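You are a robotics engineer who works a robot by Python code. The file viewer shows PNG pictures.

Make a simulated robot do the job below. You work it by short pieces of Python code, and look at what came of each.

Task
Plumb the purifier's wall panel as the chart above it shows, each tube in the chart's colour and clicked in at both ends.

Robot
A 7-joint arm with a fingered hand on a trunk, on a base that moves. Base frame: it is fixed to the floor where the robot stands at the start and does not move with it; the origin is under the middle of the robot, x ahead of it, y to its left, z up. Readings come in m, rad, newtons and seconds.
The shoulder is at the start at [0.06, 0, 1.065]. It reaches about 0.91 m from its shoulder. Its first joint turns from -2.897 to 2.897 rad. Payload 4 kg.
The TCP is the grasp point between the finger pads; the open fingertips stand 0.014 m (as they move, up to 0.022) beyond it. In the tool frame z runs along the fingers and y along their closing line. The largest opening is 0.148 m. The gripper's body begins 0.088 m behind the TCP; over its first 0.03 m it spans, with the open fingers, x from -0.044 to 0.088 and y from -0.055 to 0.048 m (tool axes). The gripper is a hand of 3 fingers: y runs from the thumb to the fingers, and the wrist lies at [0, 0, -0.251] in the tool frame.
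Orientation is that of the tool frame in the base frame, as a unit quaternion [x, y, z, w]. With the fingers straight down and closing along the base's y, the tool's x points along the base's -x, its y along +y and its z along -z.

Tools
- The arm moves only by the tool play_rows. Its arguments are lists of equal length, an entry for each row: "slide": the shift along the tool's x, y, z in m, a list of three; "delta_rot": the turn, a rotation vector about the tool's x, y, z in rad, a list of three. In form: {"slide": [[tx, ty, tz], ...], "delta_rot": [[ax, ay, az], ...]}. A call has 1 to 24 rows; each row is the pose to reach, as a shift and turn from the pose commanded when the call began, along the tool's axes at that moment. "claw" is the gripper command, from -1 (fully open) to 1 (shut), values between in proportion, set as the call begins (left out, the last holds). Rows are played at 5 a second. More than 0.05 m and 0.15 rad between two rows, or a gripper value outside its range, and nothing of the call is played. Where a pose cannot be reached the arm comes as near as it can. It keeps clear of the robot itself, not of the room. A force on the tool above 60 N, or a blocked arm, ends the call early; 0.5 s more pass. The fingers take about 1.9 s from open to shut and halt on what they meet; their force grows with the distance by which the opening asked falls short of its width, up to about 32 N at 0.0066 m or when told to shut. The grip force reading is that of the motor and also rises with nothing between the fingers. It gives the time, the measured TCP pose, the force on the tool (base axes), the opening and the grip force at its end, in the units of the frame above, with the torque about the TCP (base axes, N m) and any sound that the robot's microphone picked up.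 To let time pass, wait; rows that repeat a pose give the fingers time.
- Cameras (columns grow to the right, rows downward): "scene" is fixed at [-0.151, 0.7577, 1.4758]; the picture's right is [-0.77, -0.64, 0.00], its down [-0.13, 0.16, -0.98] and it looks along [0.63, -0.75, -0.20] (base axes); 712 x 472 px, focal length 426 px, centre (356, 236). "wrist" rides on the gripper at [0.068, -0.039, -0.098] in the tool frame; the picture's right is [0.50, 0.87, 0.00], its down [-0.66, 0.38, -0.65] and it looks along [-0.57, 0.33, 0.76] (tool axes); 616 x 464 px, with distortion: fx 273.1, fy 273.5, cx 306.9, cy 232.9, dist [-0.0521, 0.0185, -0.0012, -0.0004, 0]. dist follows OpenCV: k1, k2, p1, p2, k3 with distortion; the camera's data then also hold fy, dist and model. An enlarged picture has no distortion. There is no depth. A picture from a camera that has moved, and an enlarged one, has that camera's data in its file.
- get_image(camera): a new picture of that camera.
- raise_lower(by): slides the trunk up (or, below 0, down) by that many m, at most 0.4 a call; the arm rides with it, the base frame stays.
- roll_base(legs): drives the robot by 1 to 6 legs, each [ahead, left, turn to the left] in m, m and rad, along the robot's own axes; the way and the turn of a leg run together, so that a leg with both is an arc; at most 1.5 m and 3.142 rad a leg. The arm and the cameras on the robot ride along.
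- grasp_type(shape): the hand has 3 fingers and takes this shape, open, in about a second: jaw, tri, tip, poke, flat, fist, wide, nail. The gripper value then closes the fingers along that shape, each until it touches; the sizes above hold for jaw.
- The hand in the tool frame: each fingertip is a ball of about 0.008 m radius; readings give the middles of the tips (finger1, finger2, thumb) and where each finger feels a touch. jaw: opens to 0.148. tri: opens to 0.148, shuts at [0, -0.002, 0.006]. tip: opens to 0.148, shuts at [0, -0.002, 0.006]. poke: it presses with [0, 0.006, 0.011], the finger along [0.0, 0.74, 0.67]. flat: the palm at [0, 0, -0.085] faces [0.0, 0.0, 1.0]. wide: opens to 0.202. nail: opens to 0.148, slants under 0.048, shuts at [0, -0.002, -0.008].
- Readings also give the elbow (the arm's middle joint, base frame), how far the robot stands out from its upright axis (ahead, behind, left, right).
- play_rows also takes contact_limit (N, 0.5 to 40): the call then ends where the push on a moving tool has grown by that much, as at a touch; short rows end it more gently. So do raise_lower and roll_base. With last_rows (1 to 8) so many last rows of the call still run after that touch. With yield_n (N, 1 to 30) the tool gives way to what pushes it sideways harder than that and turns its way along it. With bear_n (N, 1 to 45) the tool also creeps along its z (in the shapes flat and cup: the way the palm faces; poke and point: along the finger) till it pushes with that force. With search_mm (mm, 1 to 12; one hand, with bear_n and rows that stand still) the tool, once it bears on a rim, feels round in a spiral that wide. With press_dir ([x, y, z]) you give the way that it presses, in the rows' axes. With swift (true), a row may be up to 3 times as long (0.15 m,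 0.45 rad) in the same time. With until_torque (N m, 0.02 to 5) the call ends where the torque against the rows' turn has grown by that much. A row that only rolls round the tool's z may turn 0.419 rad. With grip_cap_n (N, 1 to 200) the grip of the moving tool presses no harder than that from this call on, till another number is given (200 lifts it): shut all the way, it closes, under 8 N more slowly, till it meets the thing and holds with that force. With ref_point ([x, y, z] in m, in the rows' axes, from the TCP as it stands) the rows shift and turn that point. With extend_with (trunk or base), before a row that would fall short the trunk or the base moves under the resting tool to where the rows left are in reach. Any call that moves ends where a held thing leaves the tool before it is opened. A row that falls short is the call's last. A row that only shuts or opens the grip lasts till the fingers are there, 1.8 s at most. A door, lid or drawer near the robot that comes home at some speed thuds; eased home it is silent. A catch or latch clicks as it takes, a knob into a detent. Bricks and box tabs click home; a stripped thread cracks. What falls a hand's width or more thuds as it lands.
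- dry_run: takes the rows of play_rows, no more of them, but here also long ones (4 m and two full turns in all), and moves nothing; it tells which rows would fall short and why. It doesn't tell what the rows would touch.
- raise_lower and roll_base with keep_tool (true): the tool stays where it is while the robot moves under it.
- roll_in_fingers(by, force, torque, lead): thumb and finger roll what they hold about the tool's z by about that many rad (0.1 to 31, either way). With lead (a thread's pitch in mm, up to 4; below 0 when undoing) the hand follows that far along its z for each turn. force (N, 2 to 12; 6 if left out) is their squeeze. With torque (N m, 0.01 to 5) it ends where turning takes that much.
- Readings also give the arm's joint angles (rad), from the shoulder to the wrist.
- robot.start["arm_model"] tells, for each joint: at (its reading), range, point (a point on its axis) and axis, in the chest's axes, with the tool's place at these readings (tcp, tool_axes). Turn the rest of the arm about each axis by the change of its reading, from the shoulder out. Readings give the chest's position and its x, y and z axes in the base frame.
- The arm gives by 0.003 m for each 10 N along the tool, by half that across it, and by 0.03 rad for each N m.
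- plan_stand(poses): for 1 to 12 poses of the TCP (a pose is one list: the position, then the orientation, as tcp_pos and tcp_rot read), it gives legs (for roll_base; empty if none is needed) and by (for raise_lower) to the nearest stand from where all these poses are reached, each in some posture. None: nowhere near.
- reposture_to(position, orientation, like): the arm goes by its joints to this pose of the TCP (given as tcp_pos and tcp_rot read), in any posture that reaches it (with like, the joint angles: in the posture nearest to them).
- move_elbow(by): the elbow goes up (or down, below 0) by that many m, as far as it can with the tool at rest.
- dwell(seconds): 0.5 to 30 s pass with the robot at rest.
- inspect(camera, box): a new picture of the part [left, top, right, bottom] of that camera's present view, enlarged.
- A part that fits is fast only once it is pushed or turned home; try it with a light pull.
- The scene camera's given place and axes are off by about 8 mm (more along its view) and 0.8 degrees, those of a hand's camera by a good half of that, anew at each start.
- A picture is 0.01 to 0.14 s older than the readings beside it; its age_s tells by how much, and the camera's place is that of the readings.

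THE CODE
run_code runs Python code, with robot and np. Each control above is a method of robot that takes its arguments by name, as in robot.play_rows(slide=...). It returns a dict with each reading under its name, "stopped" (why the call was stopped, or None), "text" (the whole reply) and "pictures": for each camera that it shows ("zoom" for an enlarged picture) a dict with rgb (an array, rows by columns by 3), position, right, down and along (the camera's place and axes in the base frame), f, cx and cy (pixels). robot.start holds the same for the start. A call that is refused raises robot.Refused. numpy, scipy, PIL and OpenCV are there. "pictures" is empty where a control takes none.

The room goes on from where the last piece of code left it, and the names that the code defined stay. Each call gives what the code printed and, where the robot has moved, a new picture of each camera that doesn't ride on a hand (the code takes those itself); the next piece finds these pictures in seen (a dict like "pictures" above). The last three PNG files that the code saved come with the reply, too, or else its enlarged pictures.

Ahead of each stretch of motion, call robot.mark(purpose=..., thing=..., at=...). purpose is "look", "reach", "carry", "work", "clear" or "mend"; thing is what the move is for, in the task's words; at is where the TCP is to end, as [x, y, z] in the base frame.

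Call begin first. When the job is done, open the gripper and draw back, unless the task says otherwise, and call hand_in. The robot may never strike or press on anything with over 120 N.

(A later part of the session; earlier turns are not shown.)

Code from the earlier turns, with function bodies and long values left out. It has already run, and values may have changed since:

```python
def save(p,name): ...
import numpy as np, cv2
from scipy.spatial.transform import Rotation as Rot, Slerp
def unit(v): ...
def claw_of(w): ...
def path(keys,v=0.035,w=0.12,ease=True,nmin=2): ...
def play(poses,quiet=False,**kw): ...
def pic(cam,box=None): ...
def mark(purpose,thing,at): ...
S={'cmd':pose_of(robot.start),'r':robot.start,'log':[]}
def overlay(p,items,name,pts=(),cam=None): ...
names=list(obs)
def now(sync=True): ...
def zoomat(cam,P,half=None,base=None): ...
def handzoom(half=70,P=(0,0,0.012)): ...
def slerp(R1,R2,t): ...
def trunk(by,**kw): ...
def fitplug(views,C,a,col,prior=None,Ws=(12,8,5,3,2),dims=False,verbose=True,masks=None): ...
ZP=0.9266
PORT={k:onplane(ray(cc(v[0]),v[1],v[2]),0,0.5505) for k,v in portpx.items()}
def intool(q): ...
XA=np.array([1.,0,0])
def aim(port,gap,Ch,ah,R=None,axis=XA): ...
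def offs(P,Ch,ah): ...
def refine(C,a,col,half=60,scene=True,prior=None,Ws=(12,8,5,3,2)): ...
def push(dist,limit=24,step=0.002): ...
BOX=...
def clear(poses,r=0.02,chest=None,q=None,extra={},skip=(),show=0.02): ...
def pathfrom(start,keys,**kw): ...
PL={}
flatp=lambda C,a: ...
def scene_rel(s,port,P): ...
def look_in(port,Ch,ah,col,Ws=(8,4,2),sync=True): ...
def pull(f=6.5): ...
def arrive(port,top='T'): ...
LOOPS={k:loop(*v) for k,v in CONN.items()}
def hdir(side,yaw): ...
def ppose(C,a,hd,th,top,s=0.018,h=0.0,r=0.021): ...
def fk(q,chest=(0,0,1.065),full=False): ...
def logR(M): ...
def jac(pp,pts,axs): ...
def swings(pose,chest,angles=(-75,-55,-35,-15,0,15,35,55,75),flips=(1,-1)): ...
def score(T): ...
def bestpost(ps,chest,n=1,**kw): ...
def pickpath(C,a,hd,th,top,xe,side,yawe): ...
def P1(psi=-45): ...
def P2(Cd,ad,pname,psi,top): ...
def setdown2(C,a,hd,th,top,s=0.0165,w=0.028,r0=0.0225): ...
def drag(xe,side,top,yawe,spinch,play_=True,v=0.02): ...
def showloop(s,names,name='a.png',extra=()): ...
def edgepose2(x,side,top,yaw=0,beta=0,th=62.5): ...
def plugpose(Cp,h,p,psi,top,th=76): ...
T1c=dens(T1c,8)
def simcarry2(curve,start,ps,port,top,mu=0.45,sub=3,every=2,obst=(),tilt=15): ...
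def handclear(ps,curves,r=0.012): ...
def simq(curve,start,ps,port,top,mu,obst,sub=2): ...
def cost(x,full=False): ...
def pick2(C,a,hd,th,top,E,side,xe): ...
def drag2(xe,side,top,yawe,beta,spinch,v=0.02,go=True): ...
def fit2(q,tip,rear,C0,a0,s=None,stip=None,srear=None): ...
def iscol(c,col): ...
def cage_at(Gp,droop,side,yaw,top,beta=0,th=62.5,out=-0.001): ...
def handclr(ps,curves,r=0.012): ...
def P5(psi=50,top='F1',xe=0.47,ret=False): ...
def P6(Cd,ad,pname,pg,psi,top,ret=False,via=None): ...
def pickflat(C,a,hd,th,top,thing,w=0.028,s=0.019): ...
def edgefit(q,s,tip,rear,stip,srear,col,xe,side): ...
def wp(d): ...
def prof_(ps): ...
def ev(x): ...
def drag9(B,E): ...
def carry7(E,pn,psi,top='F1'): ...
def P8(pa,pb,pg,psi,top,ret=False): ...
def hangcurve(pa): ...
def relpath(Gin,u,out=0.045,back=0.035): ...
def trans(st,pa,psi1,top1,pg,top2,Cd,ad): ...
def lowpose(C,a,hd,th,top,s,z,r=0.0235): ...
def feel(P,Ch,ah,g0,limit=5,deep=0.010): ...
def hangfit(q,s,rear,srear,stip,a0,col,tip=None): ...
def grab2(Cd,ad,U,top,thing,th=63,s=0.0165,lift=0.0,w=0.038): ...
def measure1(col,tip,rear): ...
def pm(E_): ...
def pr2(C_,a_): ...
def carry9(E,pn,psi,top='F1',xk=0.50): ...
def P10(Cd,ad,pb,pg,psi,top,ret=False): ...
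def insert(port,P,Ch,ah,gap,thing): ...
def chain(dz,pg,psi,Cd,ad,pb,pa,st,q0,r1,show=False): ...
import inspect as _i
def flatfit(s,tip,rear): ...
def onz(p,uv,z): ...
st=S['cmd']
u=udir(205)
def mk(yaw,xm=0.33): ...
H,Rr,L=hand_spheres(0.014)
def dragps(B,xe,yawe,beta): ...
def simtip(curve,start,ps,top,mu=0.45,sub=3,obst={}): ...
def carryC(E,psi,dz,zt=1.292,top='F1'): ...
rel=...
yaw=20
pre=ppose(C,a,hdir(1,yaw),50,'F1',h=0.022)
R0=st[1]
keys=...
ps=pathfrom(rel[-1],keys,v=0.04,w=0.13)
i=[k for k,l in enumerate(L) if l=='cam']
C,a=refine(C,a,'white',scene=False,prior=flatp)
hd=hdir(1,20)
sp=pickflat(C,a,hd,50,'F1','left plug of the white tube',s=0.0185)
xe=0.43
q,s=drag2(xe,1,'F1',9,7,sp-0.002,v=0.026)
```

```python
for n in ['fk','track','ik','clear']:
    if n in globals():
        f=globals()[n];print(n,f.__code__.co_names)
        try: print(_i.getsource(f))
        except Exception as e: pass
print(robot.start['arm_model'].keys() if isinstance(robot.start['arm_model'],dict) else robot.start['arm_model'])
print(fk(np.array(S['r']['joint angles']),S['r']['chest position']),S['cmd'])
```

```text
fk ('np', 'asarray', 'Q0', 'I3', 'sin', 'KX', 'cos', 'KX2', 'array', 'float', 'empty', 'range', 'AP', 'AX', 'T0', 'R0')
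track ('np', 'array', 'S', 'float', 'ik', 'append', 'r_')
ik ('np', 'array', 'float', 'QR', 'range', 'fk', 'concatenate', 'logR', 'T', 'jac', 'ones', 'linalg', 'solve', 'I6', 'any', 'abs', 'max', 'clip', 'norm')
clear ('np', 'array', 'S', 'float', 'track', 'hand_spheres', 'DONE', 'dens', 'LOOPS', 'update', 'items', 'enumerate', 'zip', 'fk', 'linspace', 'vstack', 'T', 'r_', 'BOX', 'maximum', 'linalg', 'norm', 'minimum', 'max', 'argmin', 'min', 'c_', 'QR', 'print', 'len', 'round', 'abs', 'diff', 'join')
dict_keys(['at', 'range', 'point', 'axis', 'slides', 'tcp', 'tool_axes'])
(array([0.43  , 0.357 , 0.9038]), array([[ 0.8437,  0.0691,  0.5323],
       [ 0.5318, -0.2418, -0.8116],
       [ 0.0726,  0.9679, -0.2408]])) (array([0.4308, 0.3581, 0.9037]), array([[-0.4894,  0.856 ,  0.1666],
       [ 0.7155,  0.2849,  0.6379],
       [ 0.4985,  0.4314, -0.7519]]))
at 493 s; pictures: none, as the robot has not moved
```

```python
am=robot.start['arm_model']
for cand in (np.array(am['tool_axes'],float),np.array(am['tool_axes'],float).T):
    R0=cand;e=np.degrees(Rot.from_matrix(fk(np.array(S['r']['joint angles']),S['r']['chest position'])[1]@S['cmd'][1].T).magnitude());print(e)
    if e<2: best=cand
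U_,_,V_=np.linalg.svd(best);R0=U_@V_
print(np.degrees(Rot.from_matrix(fk(np.array(S['r']['joint angles']),S['r']['chest position'])[1]@S['cmd'][1].T).magnitude()))
# names my helpers rely on
import types
used=set()
for k,f in list(globals().items()):
    if isinstance(f,types.FunctionType):
        def names(co):
            s_=set(co.co_names)
            for c_ in co.co_consts:
                if isinstance(c_,types.CodeType): s_|=names(c_)
            return s_
        used|={n for n in names(f.__code__) if n in globals() and not isinstance(globals()[n],(types.FunctionType,types.ModuleType,type))}
print(sorted(used))
C,a,dr,yw=edgefit(q,s,(365,117),(240,408),(224,478),(311,390),'white',xe,1)
```

```text
0.23863623135003148
0.23066094752153543
0.2306609475215497
['A', 'AP', 'AX', 'B', 'BOX', 'C', 'C5', 'C8', 'CAL', 'CAMP', 'CAMR', 'Ch', 'Cw', 'D0', 'DIM', 'DONE', 'E', 'H', 'HC', 'HS', 'HS_', 'I3', 'I6', 'KX', 'KX2', 'L', 'LOOPS', 'NPH', 'NS', 'OBS', 'P', 'PARTS', 'PH', 'PL', 'PO', 'PORT', 'Pt', 'Q0', 'QR', 'R0', 'R0h', 'R2', 'RAD', 'ROD', 'RRING', 'Rr', 'S', 'SC0', 'T', 'T0', 'T1c', 'TOPDIR', 'WTHR', 'XA', 'ZP', 'a', 'a5', 'a8', 'ah', 'c', 'ch0', 'curve', 'd', 'p0', 'r_', 'rel', 'rng', 'robot', 'st', 'tipc', 'x']
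[0.4317 0.3698 0.8958] [ 0.0835  0.9002 -0.4274]
C [0.4327 0.3706 0.8944] a [ 0.0609  0.9091 -0.4122] n [233, 67] med res [0.16, 0.41]
droop 24.343047551699275 yaw 3.8355506118018154
at 493 s; pictures: a.png, b.png
```

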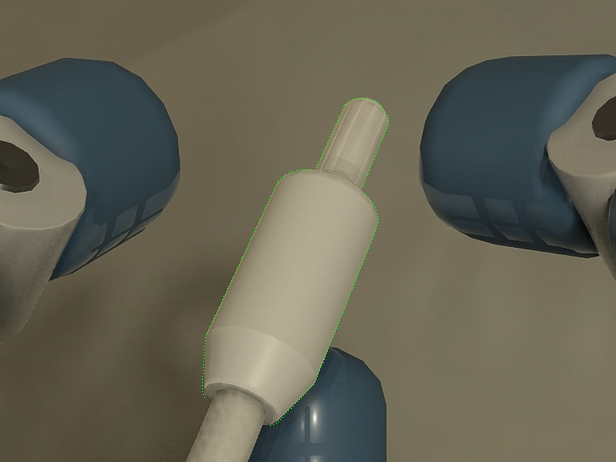

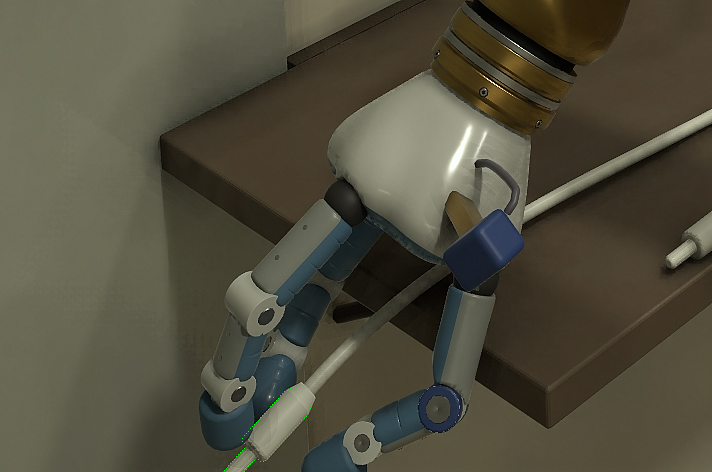

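```python
import dis
def gl(co):
    s_={i_.argval for i_ in dis.get_instructions(co) if i_.opname=='LOAD_GLOBAL'}
    for c_ in co.co_consts:
        if isinstance(c_,types.CodeType): s_|=gl(c_)
    return s_
for nme in ['A','B','C','E','H','L','Rr','P','a','Ch','ah','T','d','c','x','st','rel','p0','r_','rng','curve']:
    fs=[k for k,f in list(globals().items()) if isinstance(f,types.FunctionType) and f.__globals__ is globals() and nme in gl(f.__code__)]
    print(nme,fs)
for yh,be in ((5,5),(7,6),(9,7)):
    g=cage_at(C-a*0.016,dr,1,yh,'F1',be,th=61);print(np.round((g[0]-S['cmd'][0])*1e3,1),np.degrees(Rot.from_matrix(g[1]@S['cmd'][1].T).magnitude()),end=' ');clear([g,g],r=0.015)
```

```text
A ['rest']
B ['rest']
C ['mk']
E ['rest', 'cost']
H ['prof_']
L ['prof_']
Rr ['prof_']
P []
a ['mk']
Ch ['at', 'posed']
ah ['at', 'posed']
T []
d []
c []
x []
st ['mk']
rel ['mk']
p0 ['ev']
r_ []
rng ['sols']
curve ['cost']
[ 0.5 -5.4  0.4] 5.689860644620756   n 2 q end [-0.08  0.24  0.11  1.37  0.59  1.33 -0.4 ] err 0.0000 lim 0.67@j6 |q6|min 1.33 dq 0.00 | shelf 8@0 T
[ 0.3 -5.3  0.4] 4.651411278988735   n 2 q end [-0.08  0.21  0.11  1.4   0.59  1.29 -0.39] err 0.0000 lim 0.71@j6 |q6|min 1.29 dq 0.00 | shelf 8@0 F2
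[ 0.2 -5.3  0.4] 4.238179603580637   n 2 q end [-0.09  0.19  0.11  1.43  0.58  1.26 -0.38] err 0.0000 lim 0.75@j6 |q6|min 1.26 dq 0.00 | shelf 7@0 F2
at 493 s; pictures: none, as the robot has not moved
```

```python
g=cage_at(C-a*0.016,dr,1,7,'F1',6,th=61)
mark('reach','three-finger grip on the collar',g[0]);r=play([g]*6,claw=1,grip_cap_n=7)
now(False);q=handzoom(75);save(q,'a.png')
E=g;qE=np.array(S['r']['joint angles']);ch0=np.array(S['r']['chest position']);print(ch0)
for dz,psi1 in ((0.06,72),(0.07,72)):
    cp,ins=carryC(E,psi1,dz);print(dz,psi1,end=' ');clear(cp+ins,r=0.013,q=qE,chest=ch0+[0,0,dz],show=0.05)
s=zoomat('scene',np.array([0.39,0.05,0.925]),110);save(s,'b.png')
```

```text
t 494.2 stop None | p [0.4311 0.3503 0.9026] dcmd mm [ 0.  -2.4 -1.5] deg [ 0.02 -0.03 -0.09] | F [0.7, 0.0, -0.1] M [0.01, -0.03, 0.01] | w 0.0113 gf 6.7 | q [-0.082, 0.209, 0.108, 1.407, 0.588, 1.295, -0.391]
    {'mean force': [0.12, -0.12, -0.08], 'touch': [[0.0054, 0.0022, 0.0089], [-0.0089, 0.003, 0.0057], [-0.0017, -0.0069, 0.005]], "joints allow a turn about the tool's z of": [3.491, -2.618]}
cam-pose [0.4308 0.351  0.9048] vs cmd mm [-0.3 -1.7  0.7] deg [-0.01  0.08 -0.3 ] vs read [-0.3  0.7  2.2] tips [[0.0087, 0.0042, 0.0045], [-0.0122, 0.0066, 0.0049], [-0.0007, -0.013, 0.0052]]
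[-0.0856  0.1308  0.7602]
0.06 72   n 23 q end [ 0.53 -0.08  0.47  1.35 -0.43  0.4   0.23] err 0.0000 lim 0.56@j6 |q6|min 0.39 dq 0.29 | blocks 3@22 F1, Wa 32@18 palm, Wd 25@22 F2
0.07 72   n 23 q end [ 0.64 -0.1   0.55  1.4  -0.4   0.37  0.22] err 0.0000 lim 0.58@j6 |q6|min 0.35 dq 0.28 | blocks 3@22 F1, Wa 32@18 palm, Wd 25@22 F2
at 494 s; pictures: scene, a.png, b.png
```

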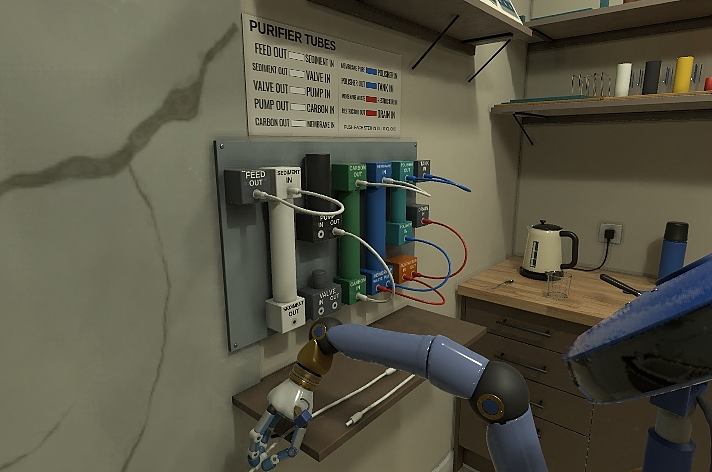

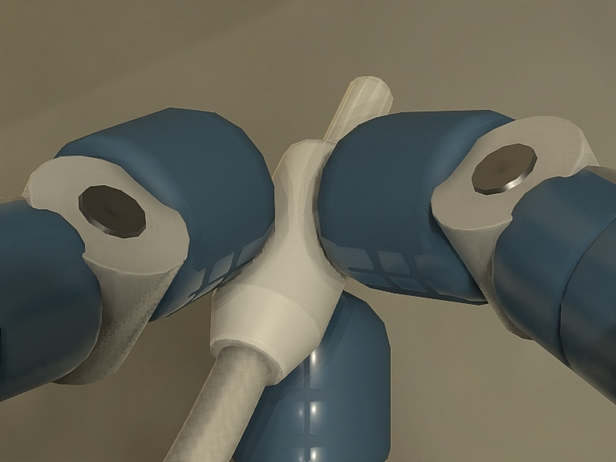

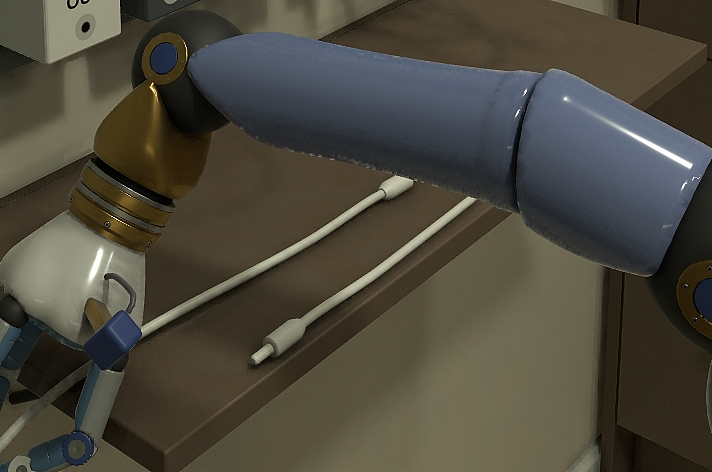

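```python
dz=0.06;psi1=72;cp,ins=carryC(E,psi1,dz);port=PORT['PUMP_IN']
mark('carry','white tube to PUMP IN',cp[-1][0])
trunk(dz)
r=play(cp,claw=1,grip_cap_n=21)
q,s,P=arrive(port)
s2=zoomat('scene',np.array([0.39,0.05,0.945]),110);save(s2,'c.png')
```

```text
t 495.5 stop None | p [0.4319 0.3501 0.9636] dcmd mm [ 0.8 -2.6 -0.5] deg [ 0.04  0.02 -0.23] | F [-0.5, 0.2, -0.3] M [0.02, -0.01, 0.02] | w 0.0112 gf 7.1 | q [-0.082, 0.209, 0.108, 1.407, 0.59, 1.295, -0.394]
    {'touch': [[0.0035, 0.0011, 0.0082], [-0.0088, 0.0029, 0.0057], [-0.0012, -0.0082, 0.0044]]}
t 500.3 stop None | p [0.4895 0.066  1.2728] dcmd mm [ 0.8 -2.4 -0.1] deg [-0.08  0.12 -0.03] | F [0.9, -0.9, 0.1] M [0.02, -0.03, 0.02] | w 0.0112 gf 20.9 | q [0.487, -0.197, 0.351, 1.44, -0.213, 0.408, 0.051]
    {'touch': [[-0.0008, -0.0008, 0.0049], [-0.0101, 0.0029, 0.0044], [-0.0023, -0.0082, 0.005]], "joints allow a turn about the tool's z of": [3.84, -3.316]}
cam-pose [0.4895 0.0676 1.2727] vs cmd mm [ 0.7 -0.8 -0.2] deg [ 0.08  0.18 -0.03] vs read [-0.   1.6 -0.1] tips [[0.0041, 0.0015, 0.0028], [-0.0116, 0.0057, 0.0048], [0.0001, -0.0117, 0.0044]]
port [0.5504 0.0691 1.2642] R [9.45   3.6675] n [50, 72] res 0.23
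   vs table mm [-0.1  1.8 -2.4]
at 502 s; pictures: scene, a.png, b.png, c.png
```

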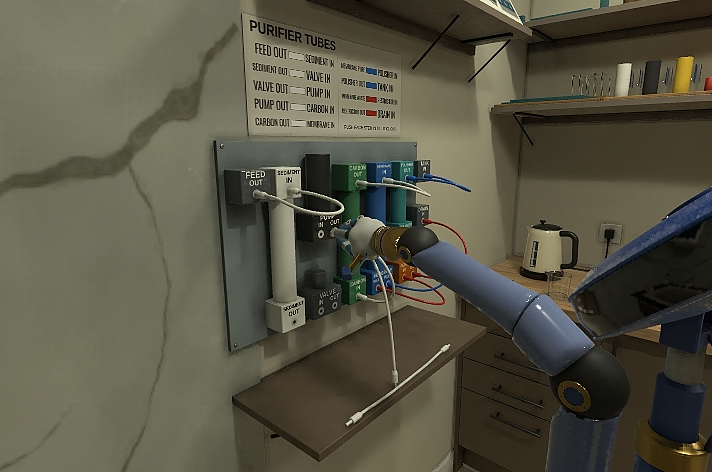

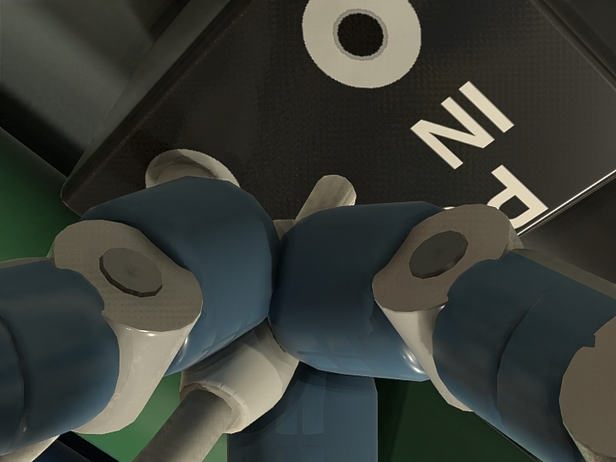

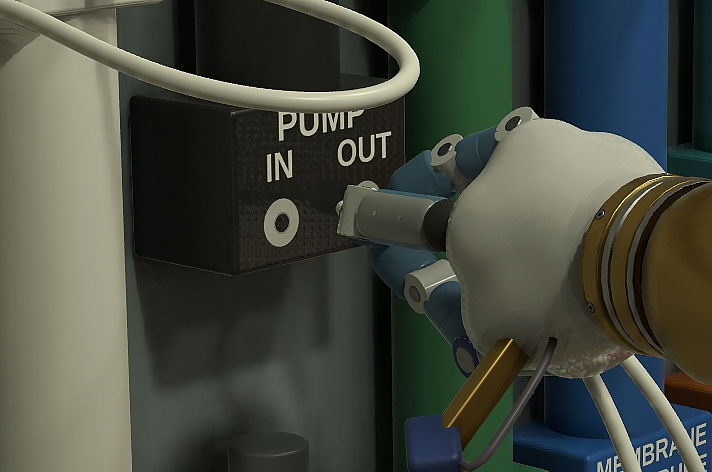

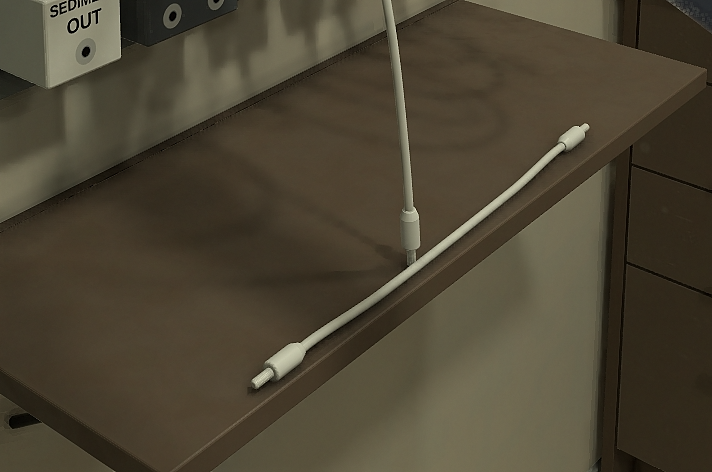

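```python
P,Ch,ah,gap=measure1('white',(335,192),(207,410))
q,s=S['q'];overlay(intool(scene_rel(s,port,P)),[(Ch,ah)],'b.png');print(gap)
```

```text
pts res [ 0.3  0.1  0.5  0.3  1.6  0.1 -1.6  0.6  0.5]
   tilt from z 21.3 toward az 40 | s [14.9 16.4 17.7] dist [12.5 11.3 10. ] tip [0.0023 0.0032 0.036 ]
C [-0.0017 -0.0003  0.0217] a [0.2731 0.2299 0.9341] n [65] med res [0.21]
   tilt from z 20.9 toward az 40 | s [15.7 17.1 18.3] dist [12.2 11.2 10. ] tip [0.0026 0.0034 0.0365]
   outline vs points: tip mm [0.3 0.2 0.6] deg 0.4
tip-port mm [-24.7  -6.9   8.4] axis deg (left,up) [5.2 5.4]
0.02470940372600061
at 502 s; pictures: a.png, b.png
```

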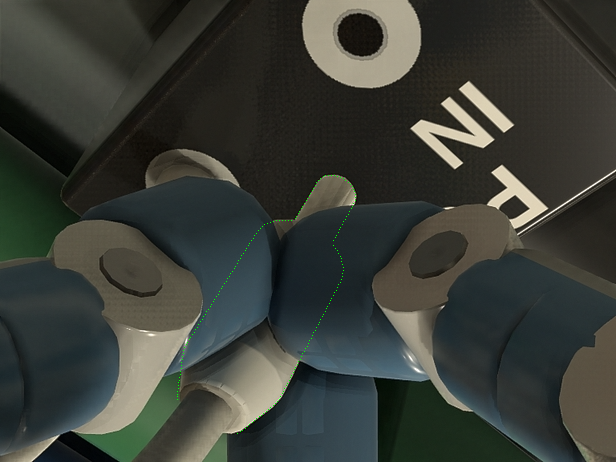

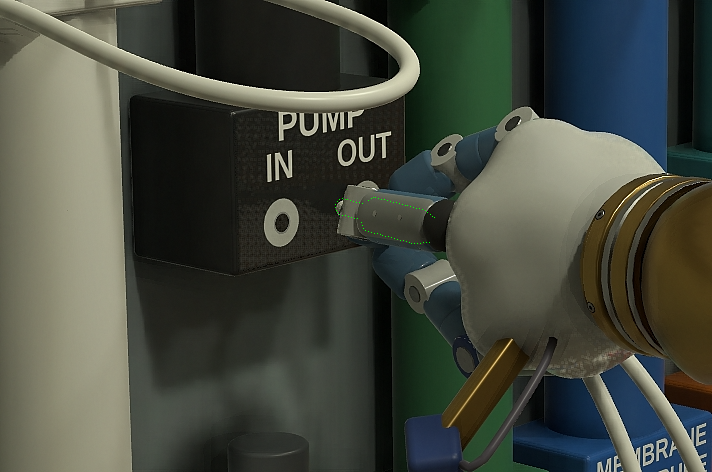

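```python
ins=[aim(P,g_,Ch,ah) for g_ in (0.016,0.005,-0.016)];clear(ins,r=0.013,show=0.05)
hc=handclr(ins,{'Wa':LOOPS['Wa'],'Wd':LOOPS['Wd']},0.013);print(hc)
if min(float(v.split()[0]) for v in hc.values())>8:
    ok=insert(port,P,Ch,ah,gap,'press the white stem into PUMP IN')
```

```text
n 3 q end [ 0.65 -0.    0.73  1.19 -0.68  0.68  0.39] err 0.0000 lim 1.16@j4 |q6|min 0.63 dq 0.13 | blocks 2@2 F1, Wa 17@2 body, Wd 34@2 F2
{'Wa': '17 body', 'Wd': '34 F2'}
t 506.2 stop stopped in row 13: the held thing left the tool; the commanded pose is now the measured one | p [0.5231 0.0762 1.2684] dcmd mm [0. 0. 0.] deg [0. 0. 0.] | F [-0.7, -0.6, -0.2] M [0.02, -0.01, 0.01] | w 0.0001 gf 1.7 | q [0.588, -0.037, 0.637, 1.227, -0.627, 0.658, 0.363]
    {"joints allow a turn about the tool's z of": [2.618, -3.316], 'heard': 'thud', 'stopped in row 13': 'the held thing left the tool; the commanded pose is now the measured one'}
cam-pose [0.5218 0.0772 1.2676] vs cmd mm [-1.3  1.  -0.8] deg [ 0.17  0.13 -0.07] vs read [-1.3  1.  -0.8] tips [[0.0031, 0.0018, 0.006], [-0.0097, 0.0062, 0.007], [0.0002, -0.0112, 0.0074]]
tip-port mm [ 6.8 -0.6 -0.1] axis deg (left,up) [-0.  0.]
t 508.6 stop None | p [0.5346 0.0776 1.2679] dcmd mm [-3.9  0.6  1.3] deg [-0.07 -0.16 -0.05] | F [-4.1, 0.5, -1.5] M [0.01, -0.05, -0.02] | w 0.0001 gf 17.2 | q [0.562, 0.021, 0.661, 1.178, -0.709, 0.682, 0.403]
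    {"joints allow a turn about the tool's z of": [2.618, -3.316]}
t 509.6 stop None | p [0.5377 0.0767 1.2685] dcmd mm [-4.8 -0.3  1.9] deg [-0.02 -0.13 -0.24] | F [-12.3, -0.8, 0.0] M [0.0, -0.01, -0.06] | w 0.0001 gf 9.1 | q [0.555, 0.03, 0.665, 1.168, -0.726, 0.691, 0.412]
    {"joints allow a turn about the tool's z of": [2.618, -3.316]}
cam-pose [0.5369 0.0778 1.2686] vs cmd mm [-5.5  0.8  2. ] deg [ 0.07 -0.19 -0.26] vs read [-0.8  1.1  0.1] tips [[0.0025, 0.0024, 0.0049], [-0.0083, 0.0016, 0.0065], [0.0004, -0.009, 0.0065]]
tip-port mm [21.9 -0.   1.1] axis deg (left,up) [-0.3  0.2]
NO SNAP
at 510 s; pictures: scene, a.png, b.png
```

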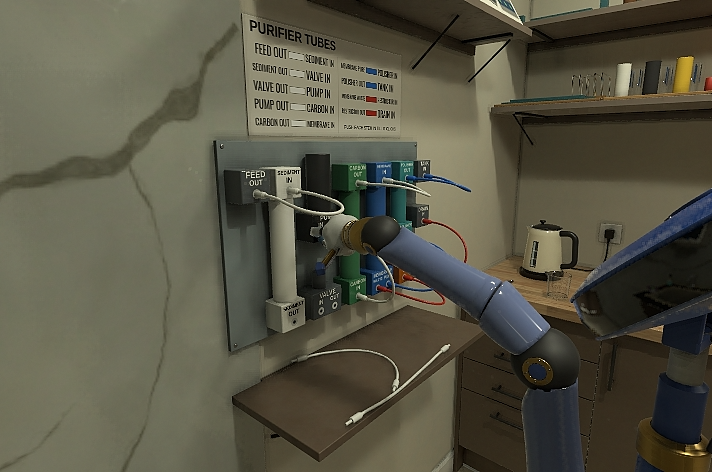

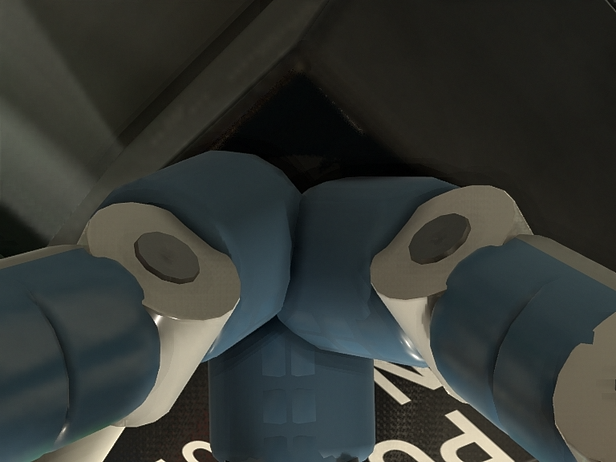

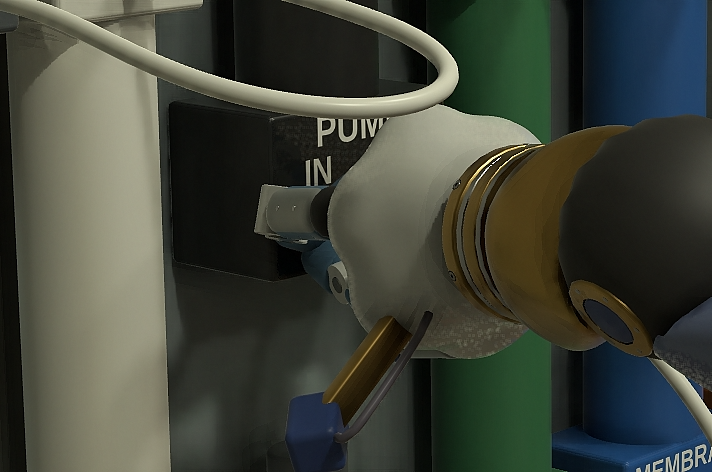

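```python
for r_ in S['log'][-3:]: print({k:r_[k] for k in ('time','tcp_pos','force','grip_width','stopped')})
s2=zoomat('scene',np.array([0.46,0.10,0.925]),90);save(s2,'a.png')
sA=zoomat('scene',onz(pic('scene'),(300,356),ZP),25);save(sA,'b.png')
sB=zoomat('scene',onz(pic('scene'),(395,385),ZP),25);save(sB,'c.png')
```

```text
{'time': 506.2, 'tcp_pos': [0.5231, 0.0762, 1.2684], 'force': [-0.7, -0.6, -0.2], 'grip_width': 0.0001, 'stopped': 'stopped in row 13: the held thing left the tool; the commanded pose is now the measured one'}
{'time': 508.6, 'tcp_pos': [0.5346, 0.0776, 1.2679], 'force': [-4.1, 0.5, -1.5], 'grip_width': 0.0001, 'stopped': None}
{'time': 509.6, 'tcp_pos': [0.5377, 0.0767, 1.2685], 'force': [-12.3, -0.8, 0.0], 'grip_width': 0.0001, 'stopped': None}
at 510 s; pictures: a.png, b.png, c.png
```

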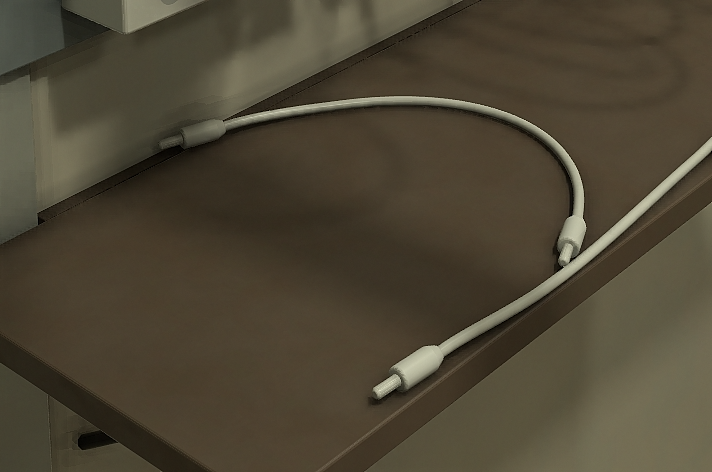

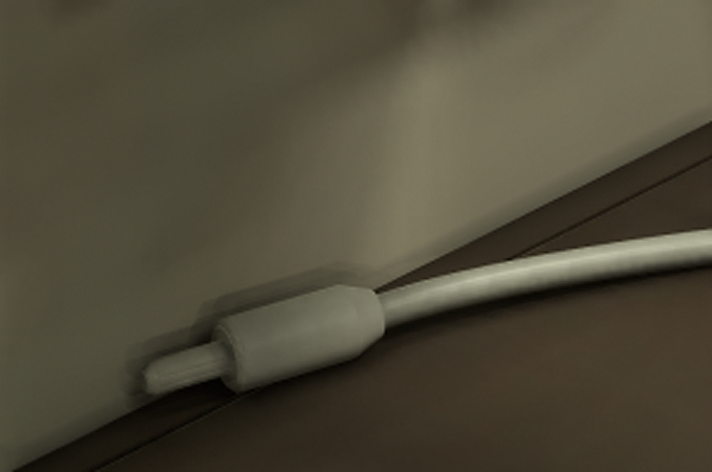

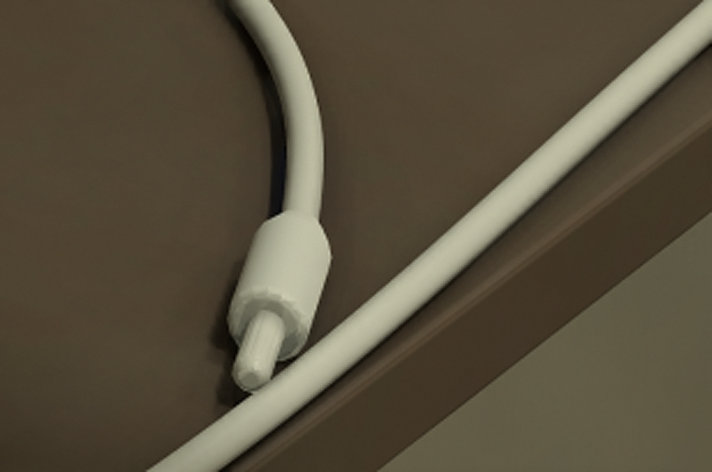

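```python
res={}
for nm,sx,tip,rear in (('A',sA,(152,378),(381,312)),('B',sB,(251,374),(304,218))):
    A_=onz(sx,tip,ZP);B_=onz(sx,rear,ZP);a_=unit(A_-B_);C_=(A_+B_)/2+a_*0.007
    C_,a_,_=fitplug([sx],C_,a_,'white',prior=flatp,Ws=(4,3,2));res[nm]=(C_,a_);print(nm,C_,a_,np.linalg.norm(A_-B_),'heading from +x',np.degrees(np.arctan2(a_[1],a_[0])))
    overlay(sx,[(C_,a_)],'b.png' if nm=='A' else 'c.png')
t3=np.array([onz(s2,uv,0.924) for uv in ((226,126),(270,115),(320,106),(370,101),(420,101),(470,107),(510,120),(545,139),(568,163),(578,190),(577,215))]);print(np.round(t3,3))
t1=np.array([onz(s2,uv,0.924) for uv in ((441,351),(480,327),(520,303),(560,275),(600,243),(640,209),(680,174),(710,146))]);print(np.round(t1,3))
A_=onz(s2,(378,393),ZP);B_=onz(s2,(441,351),ZP);a_=unit(A_-B_);C_=(A_+B_)/2+a_*0.007;print(C_,a_)
print(BOX)
```

```text
C [0.6257 0.0898 0.9263] a [0.2699 0.9629 0.0053] n [152] med res [0.46]
A [0.6257 0.0898 0.9263] [0.2699 0.9629 0.0053] 0.04569893811970478 heading from +x 74.33957118829697
C [0.3581 0.0301 0.9265] a [-0.4295  0.903   0.0057] n [124] med res [0.34]
B [0.3581 0.0301 0.9265] [-0.4295  0.903   0.0057] 0.04882536228726796 heading from +x 115.43677978620005
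[[ 0.62   0.057  0.924]
 [ 0.608  0.027  0.924]
 [ 0.591 -0.004  0.924]
 [ 0.57  -0.032  0.924]
 [ 0.544 -0.054  0.924]
 [ 0.512 -0.07   0.924]
 [ 0.48  -0.073  0.924]
 [ 0.447 -0.067  0.924]
 [ 0.417 -0.052  0.924]
 [ 0.393 -0.029  0.924]
 [ 0.377 -0.005  0.924]]
[[ 0.354  0.15   0.924]
 [ 0.352  0.121  0.924]
 [ 0.348  0.089  0.924]
 [ 0.347  0.053  0.924]
 [ 0.349  0.011  0.924]
 [ 0.351 -0.035  0.924]
 [ 0.355 -0.086  0.924]
 [ 0.359 -0.129  0.924]]
[0.3532 0.1838 0.9266] [0.0477 0.9989 0.    ]
{'shelf': ([0.343, -0.432, 0.9], [0.62, 0.287, 0.92]), 'wall': ([0.618, -2, 0], [1, 2, 3]), 'panel': ([0.607, -0.44, 1.03], [0.7, 0.295, 1.48]), 'blocks': ([0.5505, -0.413, 1.057], [0.7, 0.191, 1.43]), 'feed': ([0.5505, 0.1, 1.357], [0.7, 0.277, 1.43])}
at 510 s; pictures: b.png, c.png
```

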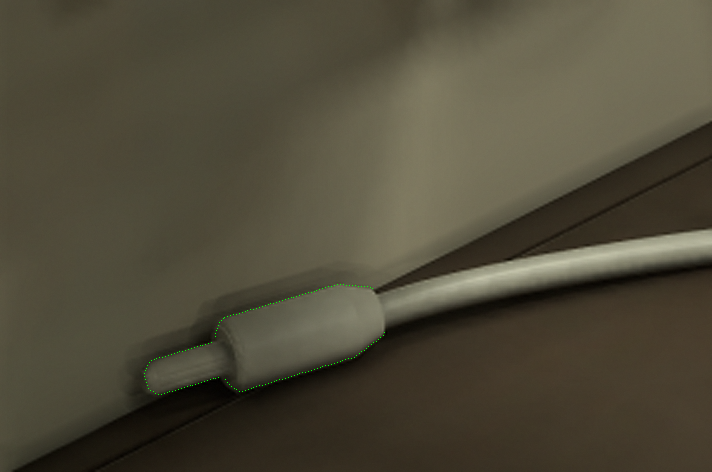

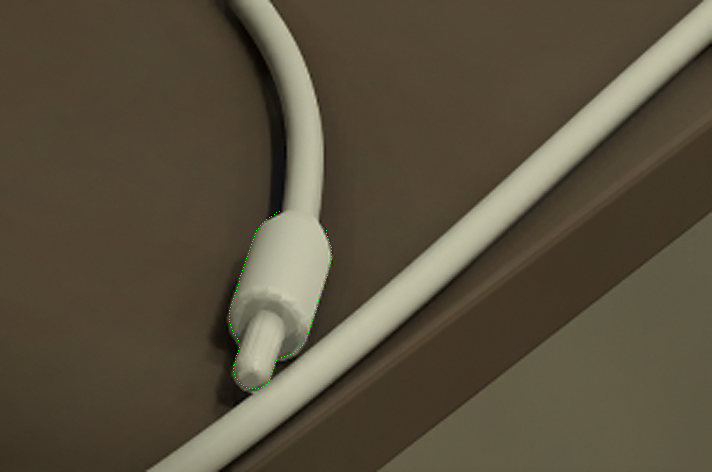

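```python
for k,r_ in enumerate(S['log']):
    if 'touch' in r_ and r_.get('grasp_force',0)>4 and r_['time']>230:
        t_=r_['touch'];f_=np.array(r_['fingertips'])
        if all(x is not None for x in t_) or r_['time']>485:
            print(k,r_['time'],np.round(r_['tcp_pos'],3),'w',r_['grip_width'],'gf',r_['grasp_force'],'r',np.round(np.linalg.norm(f_[:,:2],axis=1)*1e3,1),'touch',[None if x is None else np.round(np.array(x)*1e3,0).tolist() for x in t_],r_.get('heard',''))
```

```text
79 230.7 [ 0.532 -0.334  1.073] w 0.0103 gf 20.4 r [12.6 10.7 10.3] touch [[7.0, 3.0, 5.0], [-7.0, 3.0, 4.0], [1.0, -5.0, 7.0]] 
88 249.5 [ 0.379 -0.496  0.901] w 0.0093 gf 4.6 r [13.  12.  11.9] touch [[7.0, 4.0, 5.0], [-6.0, 4.0, 5.0], [3.0, -8.0, 8.0]] 
89 254.8 [ 0.49  -0.288  1.196] w 0.0101 gf 21.6 r [14.2 10.6  8.5] touch [[8.0, 5.0, 5.0], [-4.0, 3.0, 4.0], [0.0, -4.0, 5.0]] 
90 257.9 [ 0.521 -0.286  1.199] w 0.0096 gf 21.0 r [14.2 10.7  8.5] touch [[8.0, 5.0, 5.0], [-4.0, 4.0, 5.0], [1.0, -4.0, 6.0]] 
91 260.3 [ 0.534 -0.284  1.2  ] w 0.0105 gf 20.7 r [14.2 10.3  7.6] touch [[8.0, 7.0, 4.0], [-4.0, 6.0, 4.0], [0.0, -4.0, 5.0]] snap
92 262.0 [ 0.532 -0.286  1.198] w 0.0097 gf 21.2 r [13.1 10.1  9.7] touch [[8.0, 6.0, 5.0], [-4.0, 5.0, 5.0], [1.0, -5.0, 7.0]] 
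96 272.3 [ 0.389 -0.279  0.951] w 0.0075 gf 8.6 r [10.4 15.9 10.1] touch [[4.0, 4.0, 7.0], [-8.0, 5.0, 5.0], [-1.0, -5.0, 6.0]] 
97 275.0 [ 0.492 -0.201  1.074] w 0.0082 gf 15.0 r [ 9.5 14.5  9. ] touch [[3.0, 4.0, 6.0], [-9.0, 6.0, 5.0], [-1.0, -4.0, 5.0]] 
98 277.9 [ 0.517 -0.198  1.071] w 0.0083 gf 21.0 r [ 8.8 14.8  9. ] touch [[2.0, 3.0, 6.0], [-9.0, 6.0, 5.0], [-1.0, -4.0, 5.0]] 
99 279.9 [ 0.529 -0.197  1.073] w 0.0094 gf 21.6 r [ 9.2 15.8  9. ] touch [[2.0, 4.0, 6.0], [-9.0, 4.0, 5.0], [-1.0, -4.0, 5.0]] snap
100 281.2 [ 0.527 -0.199  1.07 ] w 0.0078 gf 21.1 r [ 9.3 15.4  9. ] touch [[4.0, 4.0, 6.0], [-9.0, 6.0, 5.0], [-1.0, -4.0, 4.0]] 
109 301.0 [0.469 0.349 0.906] w 0.0116 gf 6.8 r [13.2 11.6 11.9] touch [[8.0, 4.0, 7.0], [-6.0, 4.0, 4.0], [1.0, -6.0, 4.0]] 
110 310.8 [ 0.494 -0.154  1.077] w 0.0105 gf 20.8 r [ 9.8 13.   8.6] touch [[4.0, 4.0, 5.0], [-8.0, 4.0, 5.0], [-2.0, -4.0, 5.0]] 
111 315.2 [ 0.522 -0.15   1.075] w 0.0113 gf 20.9 r [11.3 12.1  8.6] touch [[5.0, 4.0, 5.0], [-7.0, 4.0, 6.0], [-1.0, -5.0, 4.0]] 
112 317.5 [ 0.534 -0.151  1.076] w 0.0113 gf 20.9 r [10.2 13.5 10.2] touch [[5.0, 4.0, 4.0], [-8.0, 4.0, 5.0], [-1.0, -5.0, 4.0]] snap
113 319.2 [ 0.533 -0.149  1.074] w 0.011 gf 21.0 r [10.9 13.5  9. ] touch [[5.0, 6.0, 5.0], [-8.0, 4.0, 5.0], [-2.0, -5.0, 4.0]] 
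119 330.3 [ 0.298 -0.15   0.817] w 0.0093 gf 12.4 r [14.  10.4  8.2] touch [[9.0, 5.0, 4.0], [-4.0, 4.0, 5.0], [1.0, -3.0, 6.0]] 
120 334.6 [ 0.49  -0.287  1.074] w 0.0092 gf 21.0 r [14.   9.1  7.1] touch [[10.0, 5.0, 5.0], [-3.0, 2.0, 4.0], [1.0, -3.0, 5.0]] 
121 339.3 [ 0.521 -0.288  1.074] w 0.0097 gf 20.9 r [14.   9.1  7.1] touch [[9.0, 6.0, 4.0], [-3.0, 4.0, 4.0], [1.0, -3.0, 6.0]] 
122 341.6 [ 0.532 -0.289  1.075] w 0.0101 gf 20.7 r [13.9  9.1  7.1] touch [[9.0, 6.0, 4.0], [-4.0, 4.0, 4.0], [1.0, -4.0, 5.0]] snap
123 343.3 [ 0.531 -0.288  1.075] w 0.0084 gf 21.2 r [13.9  9.9  7.8] touch [[9.0, 4.0, 4.0], [-3.0, 4.0, 5.0], [1.0, -4.0, 5.0]] 
136 373.6 [0.489 0.35  0.902] w 0.0121 gf 6.8 r [13.9 11.3 12.2] touch [[7.0, 4.0, 7.0], [-5.0, 3.0, 4.0], [0.0, -6.0, 4.0]] 
137 387.2 [0.492 0.156 1.377] w 0.0109 gf 14.8 r [14.7  8.6  9.4] touch [[9.0, 5.0, 6.0], [-2.0, 3.0, 4.0], [1.0, -4.0, 4.0]] 
138 391.9 [0.521 0.161 1.374] w 0.011 gf 21.1 r [12.7  9.2  9.9] touch [[6.0, 5.0, 5.0], [-4.0, 4.0, 4.0], [2.0, -5.0, 4.0]] 
139 394.9 [0.534 0.16  1.374] w 0.0115 gf 21.0 r [13.3  9.2  9.2] touch [[7.0, 5.0, 4.0], [-5.0, 4.0, 4.0], [1.0, -3.0, 4.0]] snap
140 396.6 [0.532 0.158 1.372] w 0.0105 gf 20.9 r [13.7  9.4  9.2] touch [[8.0, 5.0, 5.0], [-4.0, 4.0, 4.0], [1.0, -4.0, 4.0]] 
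144 406.5 [0.39  0.161 1.067] w 0.0097 gf 12.3 r [14.8 10.   9.4] touch [[9.0, 5.0, 4.0], [-4.0, 3.0, 5.0], [2.0, -5.0, 6.0]] 
145 412.9 [0.488 0.242 1.376] w 0.0092 gf 21.0 r [14.8  9.3  7.7] touch [[9.0, 7.0, 5.0], [-3.0, 4.0, 3.0], [1.0, -4.0, 6.0]] 
146 417.7 [0.52  0.25  1.374] w 0.01 gf 21.2 r [14.   9.3  9.4] touch [[8.0, 5.0, 4.0], [-3.0, 4.0, 5.0], [2.0, -4.0, 6.0]] 
147 419.8 [0.526 0.249 1.376] w 0.0113 gf 21.0 r [15.5  9.3  7.5] touch [[8.0, 7.0, 4.0], [-4.0, 4.0, 4.0], [1.0, -3.0, 4.0]] 
148 420.6 [0.527 0.25  1.377] w 0.012 gf 21.1 r [15.3  9.3  6.1] touch [[7.0, 8.0, 4.0], [-5.0, 4.0, 4.0], [1.0, -2.0, 3.0]] 
149 421.9 [0.527 0.248 1.374] w 0.0113 gf 21.5 r [15.8  9.3  7.2] touch [[7.0, 8.0, 4.0], [-4.0, 3.0, 4.0], [0.0, -3.0, 4.0]] 
150 423.7 [0.533 0.248 1.375] w 0.0114 gf 21.1 r [15.8  9.3  7.2] touch [[8.0, 8.0, 4.0], [-4.0, 4.0, 4.0], [-0.0, -2.0, 4.0]] snap
151 425.0 [0.532 0.247 1.372] w 0.0101 gf 21.9 r [14.6  9.3  8.5] touch [[8.0, 7.0, 3.0], [-4.0, 2.0, 5.0], [0.0, -2.0, 4.0]] 
160 442.0 [0.489 0.345 0.906] w 0.0105 gf 7.0 r [11.5 12.4 11.8] touch [[6.0, 3.0, 8.0], [-7.0, 4.0, 4.0], [-1.0, -8.0, 4.0]] 
161 446.3 [0.495 0.02  1.268] w 0.0109 gf 21.2 r [ 8.4 13.8 11.3] touch [[3.0, 3.0, 7.0], [-8.0, 3.0, 5.0], [-1.0, -7.0, 4.0]] 
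162 450.6 [0.52  0.018 1.271] w 0.0102 gf 21.1 r [10.  13.4 10.1] touch [[4.0, 4.0, 6.0], [-8.0, 4.0, 5.0], [-1.0, -6.0, 4.0]] 
163 453.3 [0.532 0.018 1.269] w 0.0108 gf 20.6 r [ 7.2 13.9 10.3] touch [[3.0, 3.0, 6.0], [-9.0, 3.0, 5.0], [-1.0, -6.0, 4.0]] snap
164 455.0 [0.531 0.018 1.269] w 0.0103 gf 21.0 r [ 8.7 13.2 10.3] touch [[3.0, 3.0, 6.0], [-8.0, 4.0, 5.0], [-1.0, -6.0, 4.0]] 
170 467.7 [0.384 0.018 0.96 ] w 0.0121 gf 12.1 r [ 9.5 13.5 12.5] touch [[3.0, 2.0, 4.0], [-7.0, 4.0, 5.0], [-3.0, -8.0, 7.0]] 
171 471.3 [ 0.49  -0.071  1.075] w 0.0121 gf 21.2 r [ 8.9 13.5 11.1] touch [[3.0, 3.0, 4.0], [-8.0, 4.0, 5.0], [-2.0, -6.0, 4.0]] 
172 474.7 [ 0.521 -0.066  1.072] w 0.0122 gf 21.4 r [ 9.1 14.  11.1] touch [[3.0, 3.0, 4.0], [-8.0, 5.0, 5.0], [-2.0, -6.0, 5.0]] 
173 477.0 [ 0.532 -0.068  1.072] w 0.0116 gf 20.8 r [ 9.1 14.  10.3] touch [[3.0, 4.0, 6.0], [-8.0, 4.0, 4.0], [-2.0, -6.0, 5.0]] snap
174 478.7 [ 0.529 -0.065  1.072] w 0.0108 gf 20.9 r [ 9.1 12.7 11.6] touch [[3.0, 4.0, 4.0], [-9.0, 5.0, 5.0], [-2.0, -6.0, 6.0]] 
178 489.0 [0.417 0.192 0.939] w 0.0122 gf 4.9 r [ 5.8 14.1 13.5] touch [None, [-10.0, 3.0, 5.0], [-3.0, -10.0, 9.0]] 
181 494.2 [0.431 0.35  0.903] w 0.0113 gf 6.7 r [ 9.7 13.9 13. ] touch [[5.0, 2.0, 9.0], [-9.0, 3.0, 6.0], [-2.0, -7.0, 5.0]] 
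182 495.5 [0.432 0.35  0.964] w 0.0112 gf 7.1 r [ 9.7 14.  13.1] touch [[4.0, 1.0, 8.0], [-9.0, 3.0, 6.0], [-1.0, -8.0, 4.0]] 
183 500.3 [0.49  0.066 1.273] w 0.0112 gf 20.9 r [ 4.4 12.9 11.7] touch [[-1.0, -1.0, 5.0], [-10.0, 3.0, 4.0], [-2.0, -8.0, 5.0]]
at 510 s; pictures: none, as the robot has not moved
```

```python
def held():
    r=S['r'];return r['grip_width']>0.005 and 'left the tool' not in (r['stopped'] or '')
def radii(): 
    return np.round(np.linalg.norm(np.array(S['r']['fingertips'])[:,:2],axis=1)*1e3,1)
def insert(port,P,Ch,ah,gap,thing):
    mark('work',thing,aim(P,-0.016,Ch,ah)[0])
    r=feel(P+[0,0,-0.0003],Ch,ah,gap,deep=0.0085);F=np.array(r['force'])
    if not held(): print('LOST');return False
    now();d=offs(P,Ch,ah);print('   radii',radii())
    if d[0]<0.0035:
        print('NOT IN THE HOLE');look_in(port,Ch,ah,None);return False
    dist=0.016-d[0]+0.0075;p,R=S['cmd'];n=int(np.ceil(dist/0.002));lat=np.array([0,F[1],F[2]])*0.00022
    r=play([(p+XA*dist*k+lat*min(1,3*k)+np.array([0,0,-0.0009])*k,R) for k in np.linspace(1/n,1,n)],contact_limit=22)
    ok=bool(r.get('heard')) and 'snap' in str(r.get('heard'))
    if not held(): print('LOST');return False
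    if not ok and not r['stopped'] and np.hypot(*r['force'][1:])<4.5:
        r=push(0.004,limit=10);ok='snap' in str(r.get('heard'))
    if ok: r=pull(5.5)
    look_in(port,Ch,ah,None,sync=False);print('SNAP' if ok else 'NO SNAP');return ok
CB,aB=res['B'];CA,aA=res['A']
T3c=np.vstack([[CA+aA*0.015,CA],t3,[CB,CB+aB*0.015]])
sx=zoomat('scene',C_,25);C,a,_=fitplug([sx],C_,a_,'white',prior=flatp,Ws=(6,4,3,2));overlay(sx,[(C,a)],'a.png');PL['T1L']=(C,a)
T1c=np.vstack([[C+a*0.015,C],t1,[[0.363,-0.19,0.925],[0.365,-0.24,0.9266]]])
st=S['cmd'];q0=np.array(S['r']['joint angles']);ch0=np.array(S['r']['chest position']);print(st[0],ch0)
for yaw in (5,8,11):
    pre=ppose(C,a,hdir(1,yaw),50,'F1',h=0.022)
    keys=[(st[0]+[-0.08,0,-0.005],st[1]),(np.array([0.385,0.10,1.18]),slerp(st[1],pre[1],0.3)),(np.array([0.355,0.15,1.06]),slerp(st[1],pre[1],0.85)),(pre[0]+[0,-0.003,0.03],pre[1]),pre]
    ps=path(keys,v=0.04,w=0.13);print(yaw,end=' ');clear(ps+[ppose(C,a,hdir(1,yaw),50,'F1',h=0.0)],r=0.022,show=0.05)
```

```text
C [0.3536 0.1843 0.9264] a [0.0439 0.999  0.0072] n [184] med res [0.27]
[0.5425 0.077  1.2666] [-0.0861  0.1319  0.8204]
5   n 18 q end [ 0.13  0.11 -0.29  1.73  0.84  1.65 -0.95] err 0.0001 lim 0.27@j6 |q6|min 0.61 dq 0.28 | shelf -0@17 F2, blocks 6@0 F1, Wa 23@0 body, Wd 18@15 wrist
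8   n 18 q end [ 0.13  0.08 -0.3   1.76  0.85  1.61 -0.92] err 0.0001 lim 0.31@j6 |q6|min 0.61 dq 0.28 | shelf -0@17 F2, blocks 6@0 F1, Wa 23@0 body, Wd 28@15 wrist
11   n 17 q end [ 0.13  0.05 -0.3   1.8   0.86  1.57 -0.89] err 0.0001 lim 0.35@j6 |q6|min 0.61 dq 0.29 | shelf -0@16 F2, blocks 7@0 F1, Wa 23@0 body, Wd 30@0 F2
at 510 s; pictures: a.png
```

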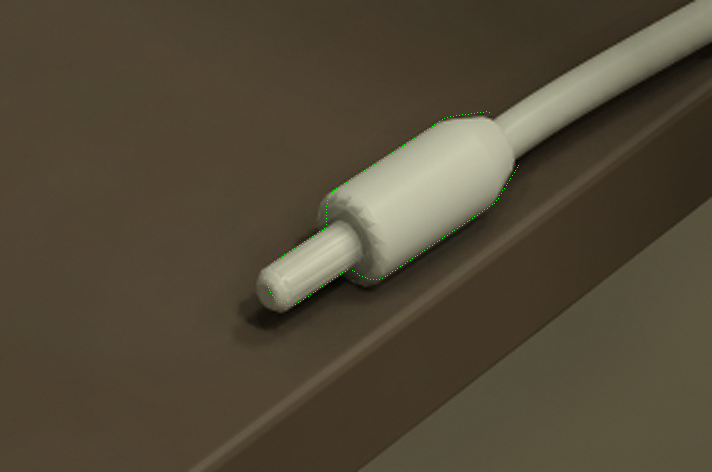

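```python
C=C+a*0.0025;yaw=6
pre=ppose(C,a,hdir(1,yaw),50,'F1',h=0.022)
keys=[(st[0]+[-0.08,0,-0.005],st[1]),(np.array([0.385,0.10,1.18]),slerp(st[1],pre[1],0.3)),(np.array([0.355,0.15,1.06]),slerp(st[1],pre[1],0.85)),(pre[0]+[0,-0.003,0.03],pre[1]),pre]
ps=path(keys,v=0.04,w=0.13)
mark('mend','after the dropped tube: back from the pump and down to the other white tube\'s plug',pre[0]);r=play(ps,claw=claw_of(0.036),grip_cap_n=200)
now();C,a=refine(C,a,'white',scene=True,prior=flatp)
```

```text
t 513.5 stop None | p [0.3548 0.1711 0.9628] dcmd mm [ 1.6 -0.3  0.7] deg [-0.06 -0.27 -0.28] | F [0.3, 0.0, 0.3] M [0.01, -0.04, 0.01] | w 0.0373 gf 0.0 | q [0.077, 0.089, -0.347, 1.686, 0.852, 1.677, -0.887]
    {"joints allow a turn about the tool's z of": [3.84, -2.094]}
cam-pose [0.3538 0.171  0.9626] vs cmd mm [ 0.7 -0.4  0.5] deg [-0.1  -0.09 -0.22] vs read [-1.  -0.1 -0.2] tips [[0.0213, 0.0136, 0.0061], [-0.0226, 0.0129, 0.0058], [0.0002, -0.026, 0.0058]]
C [0.352  0.1863 0.9275] a [ 0.0558  0.9984 -0.0023] n [210, 80] med res [0.33, 1.16]
at 514 s; pictures: scene, a.png, b.png
```

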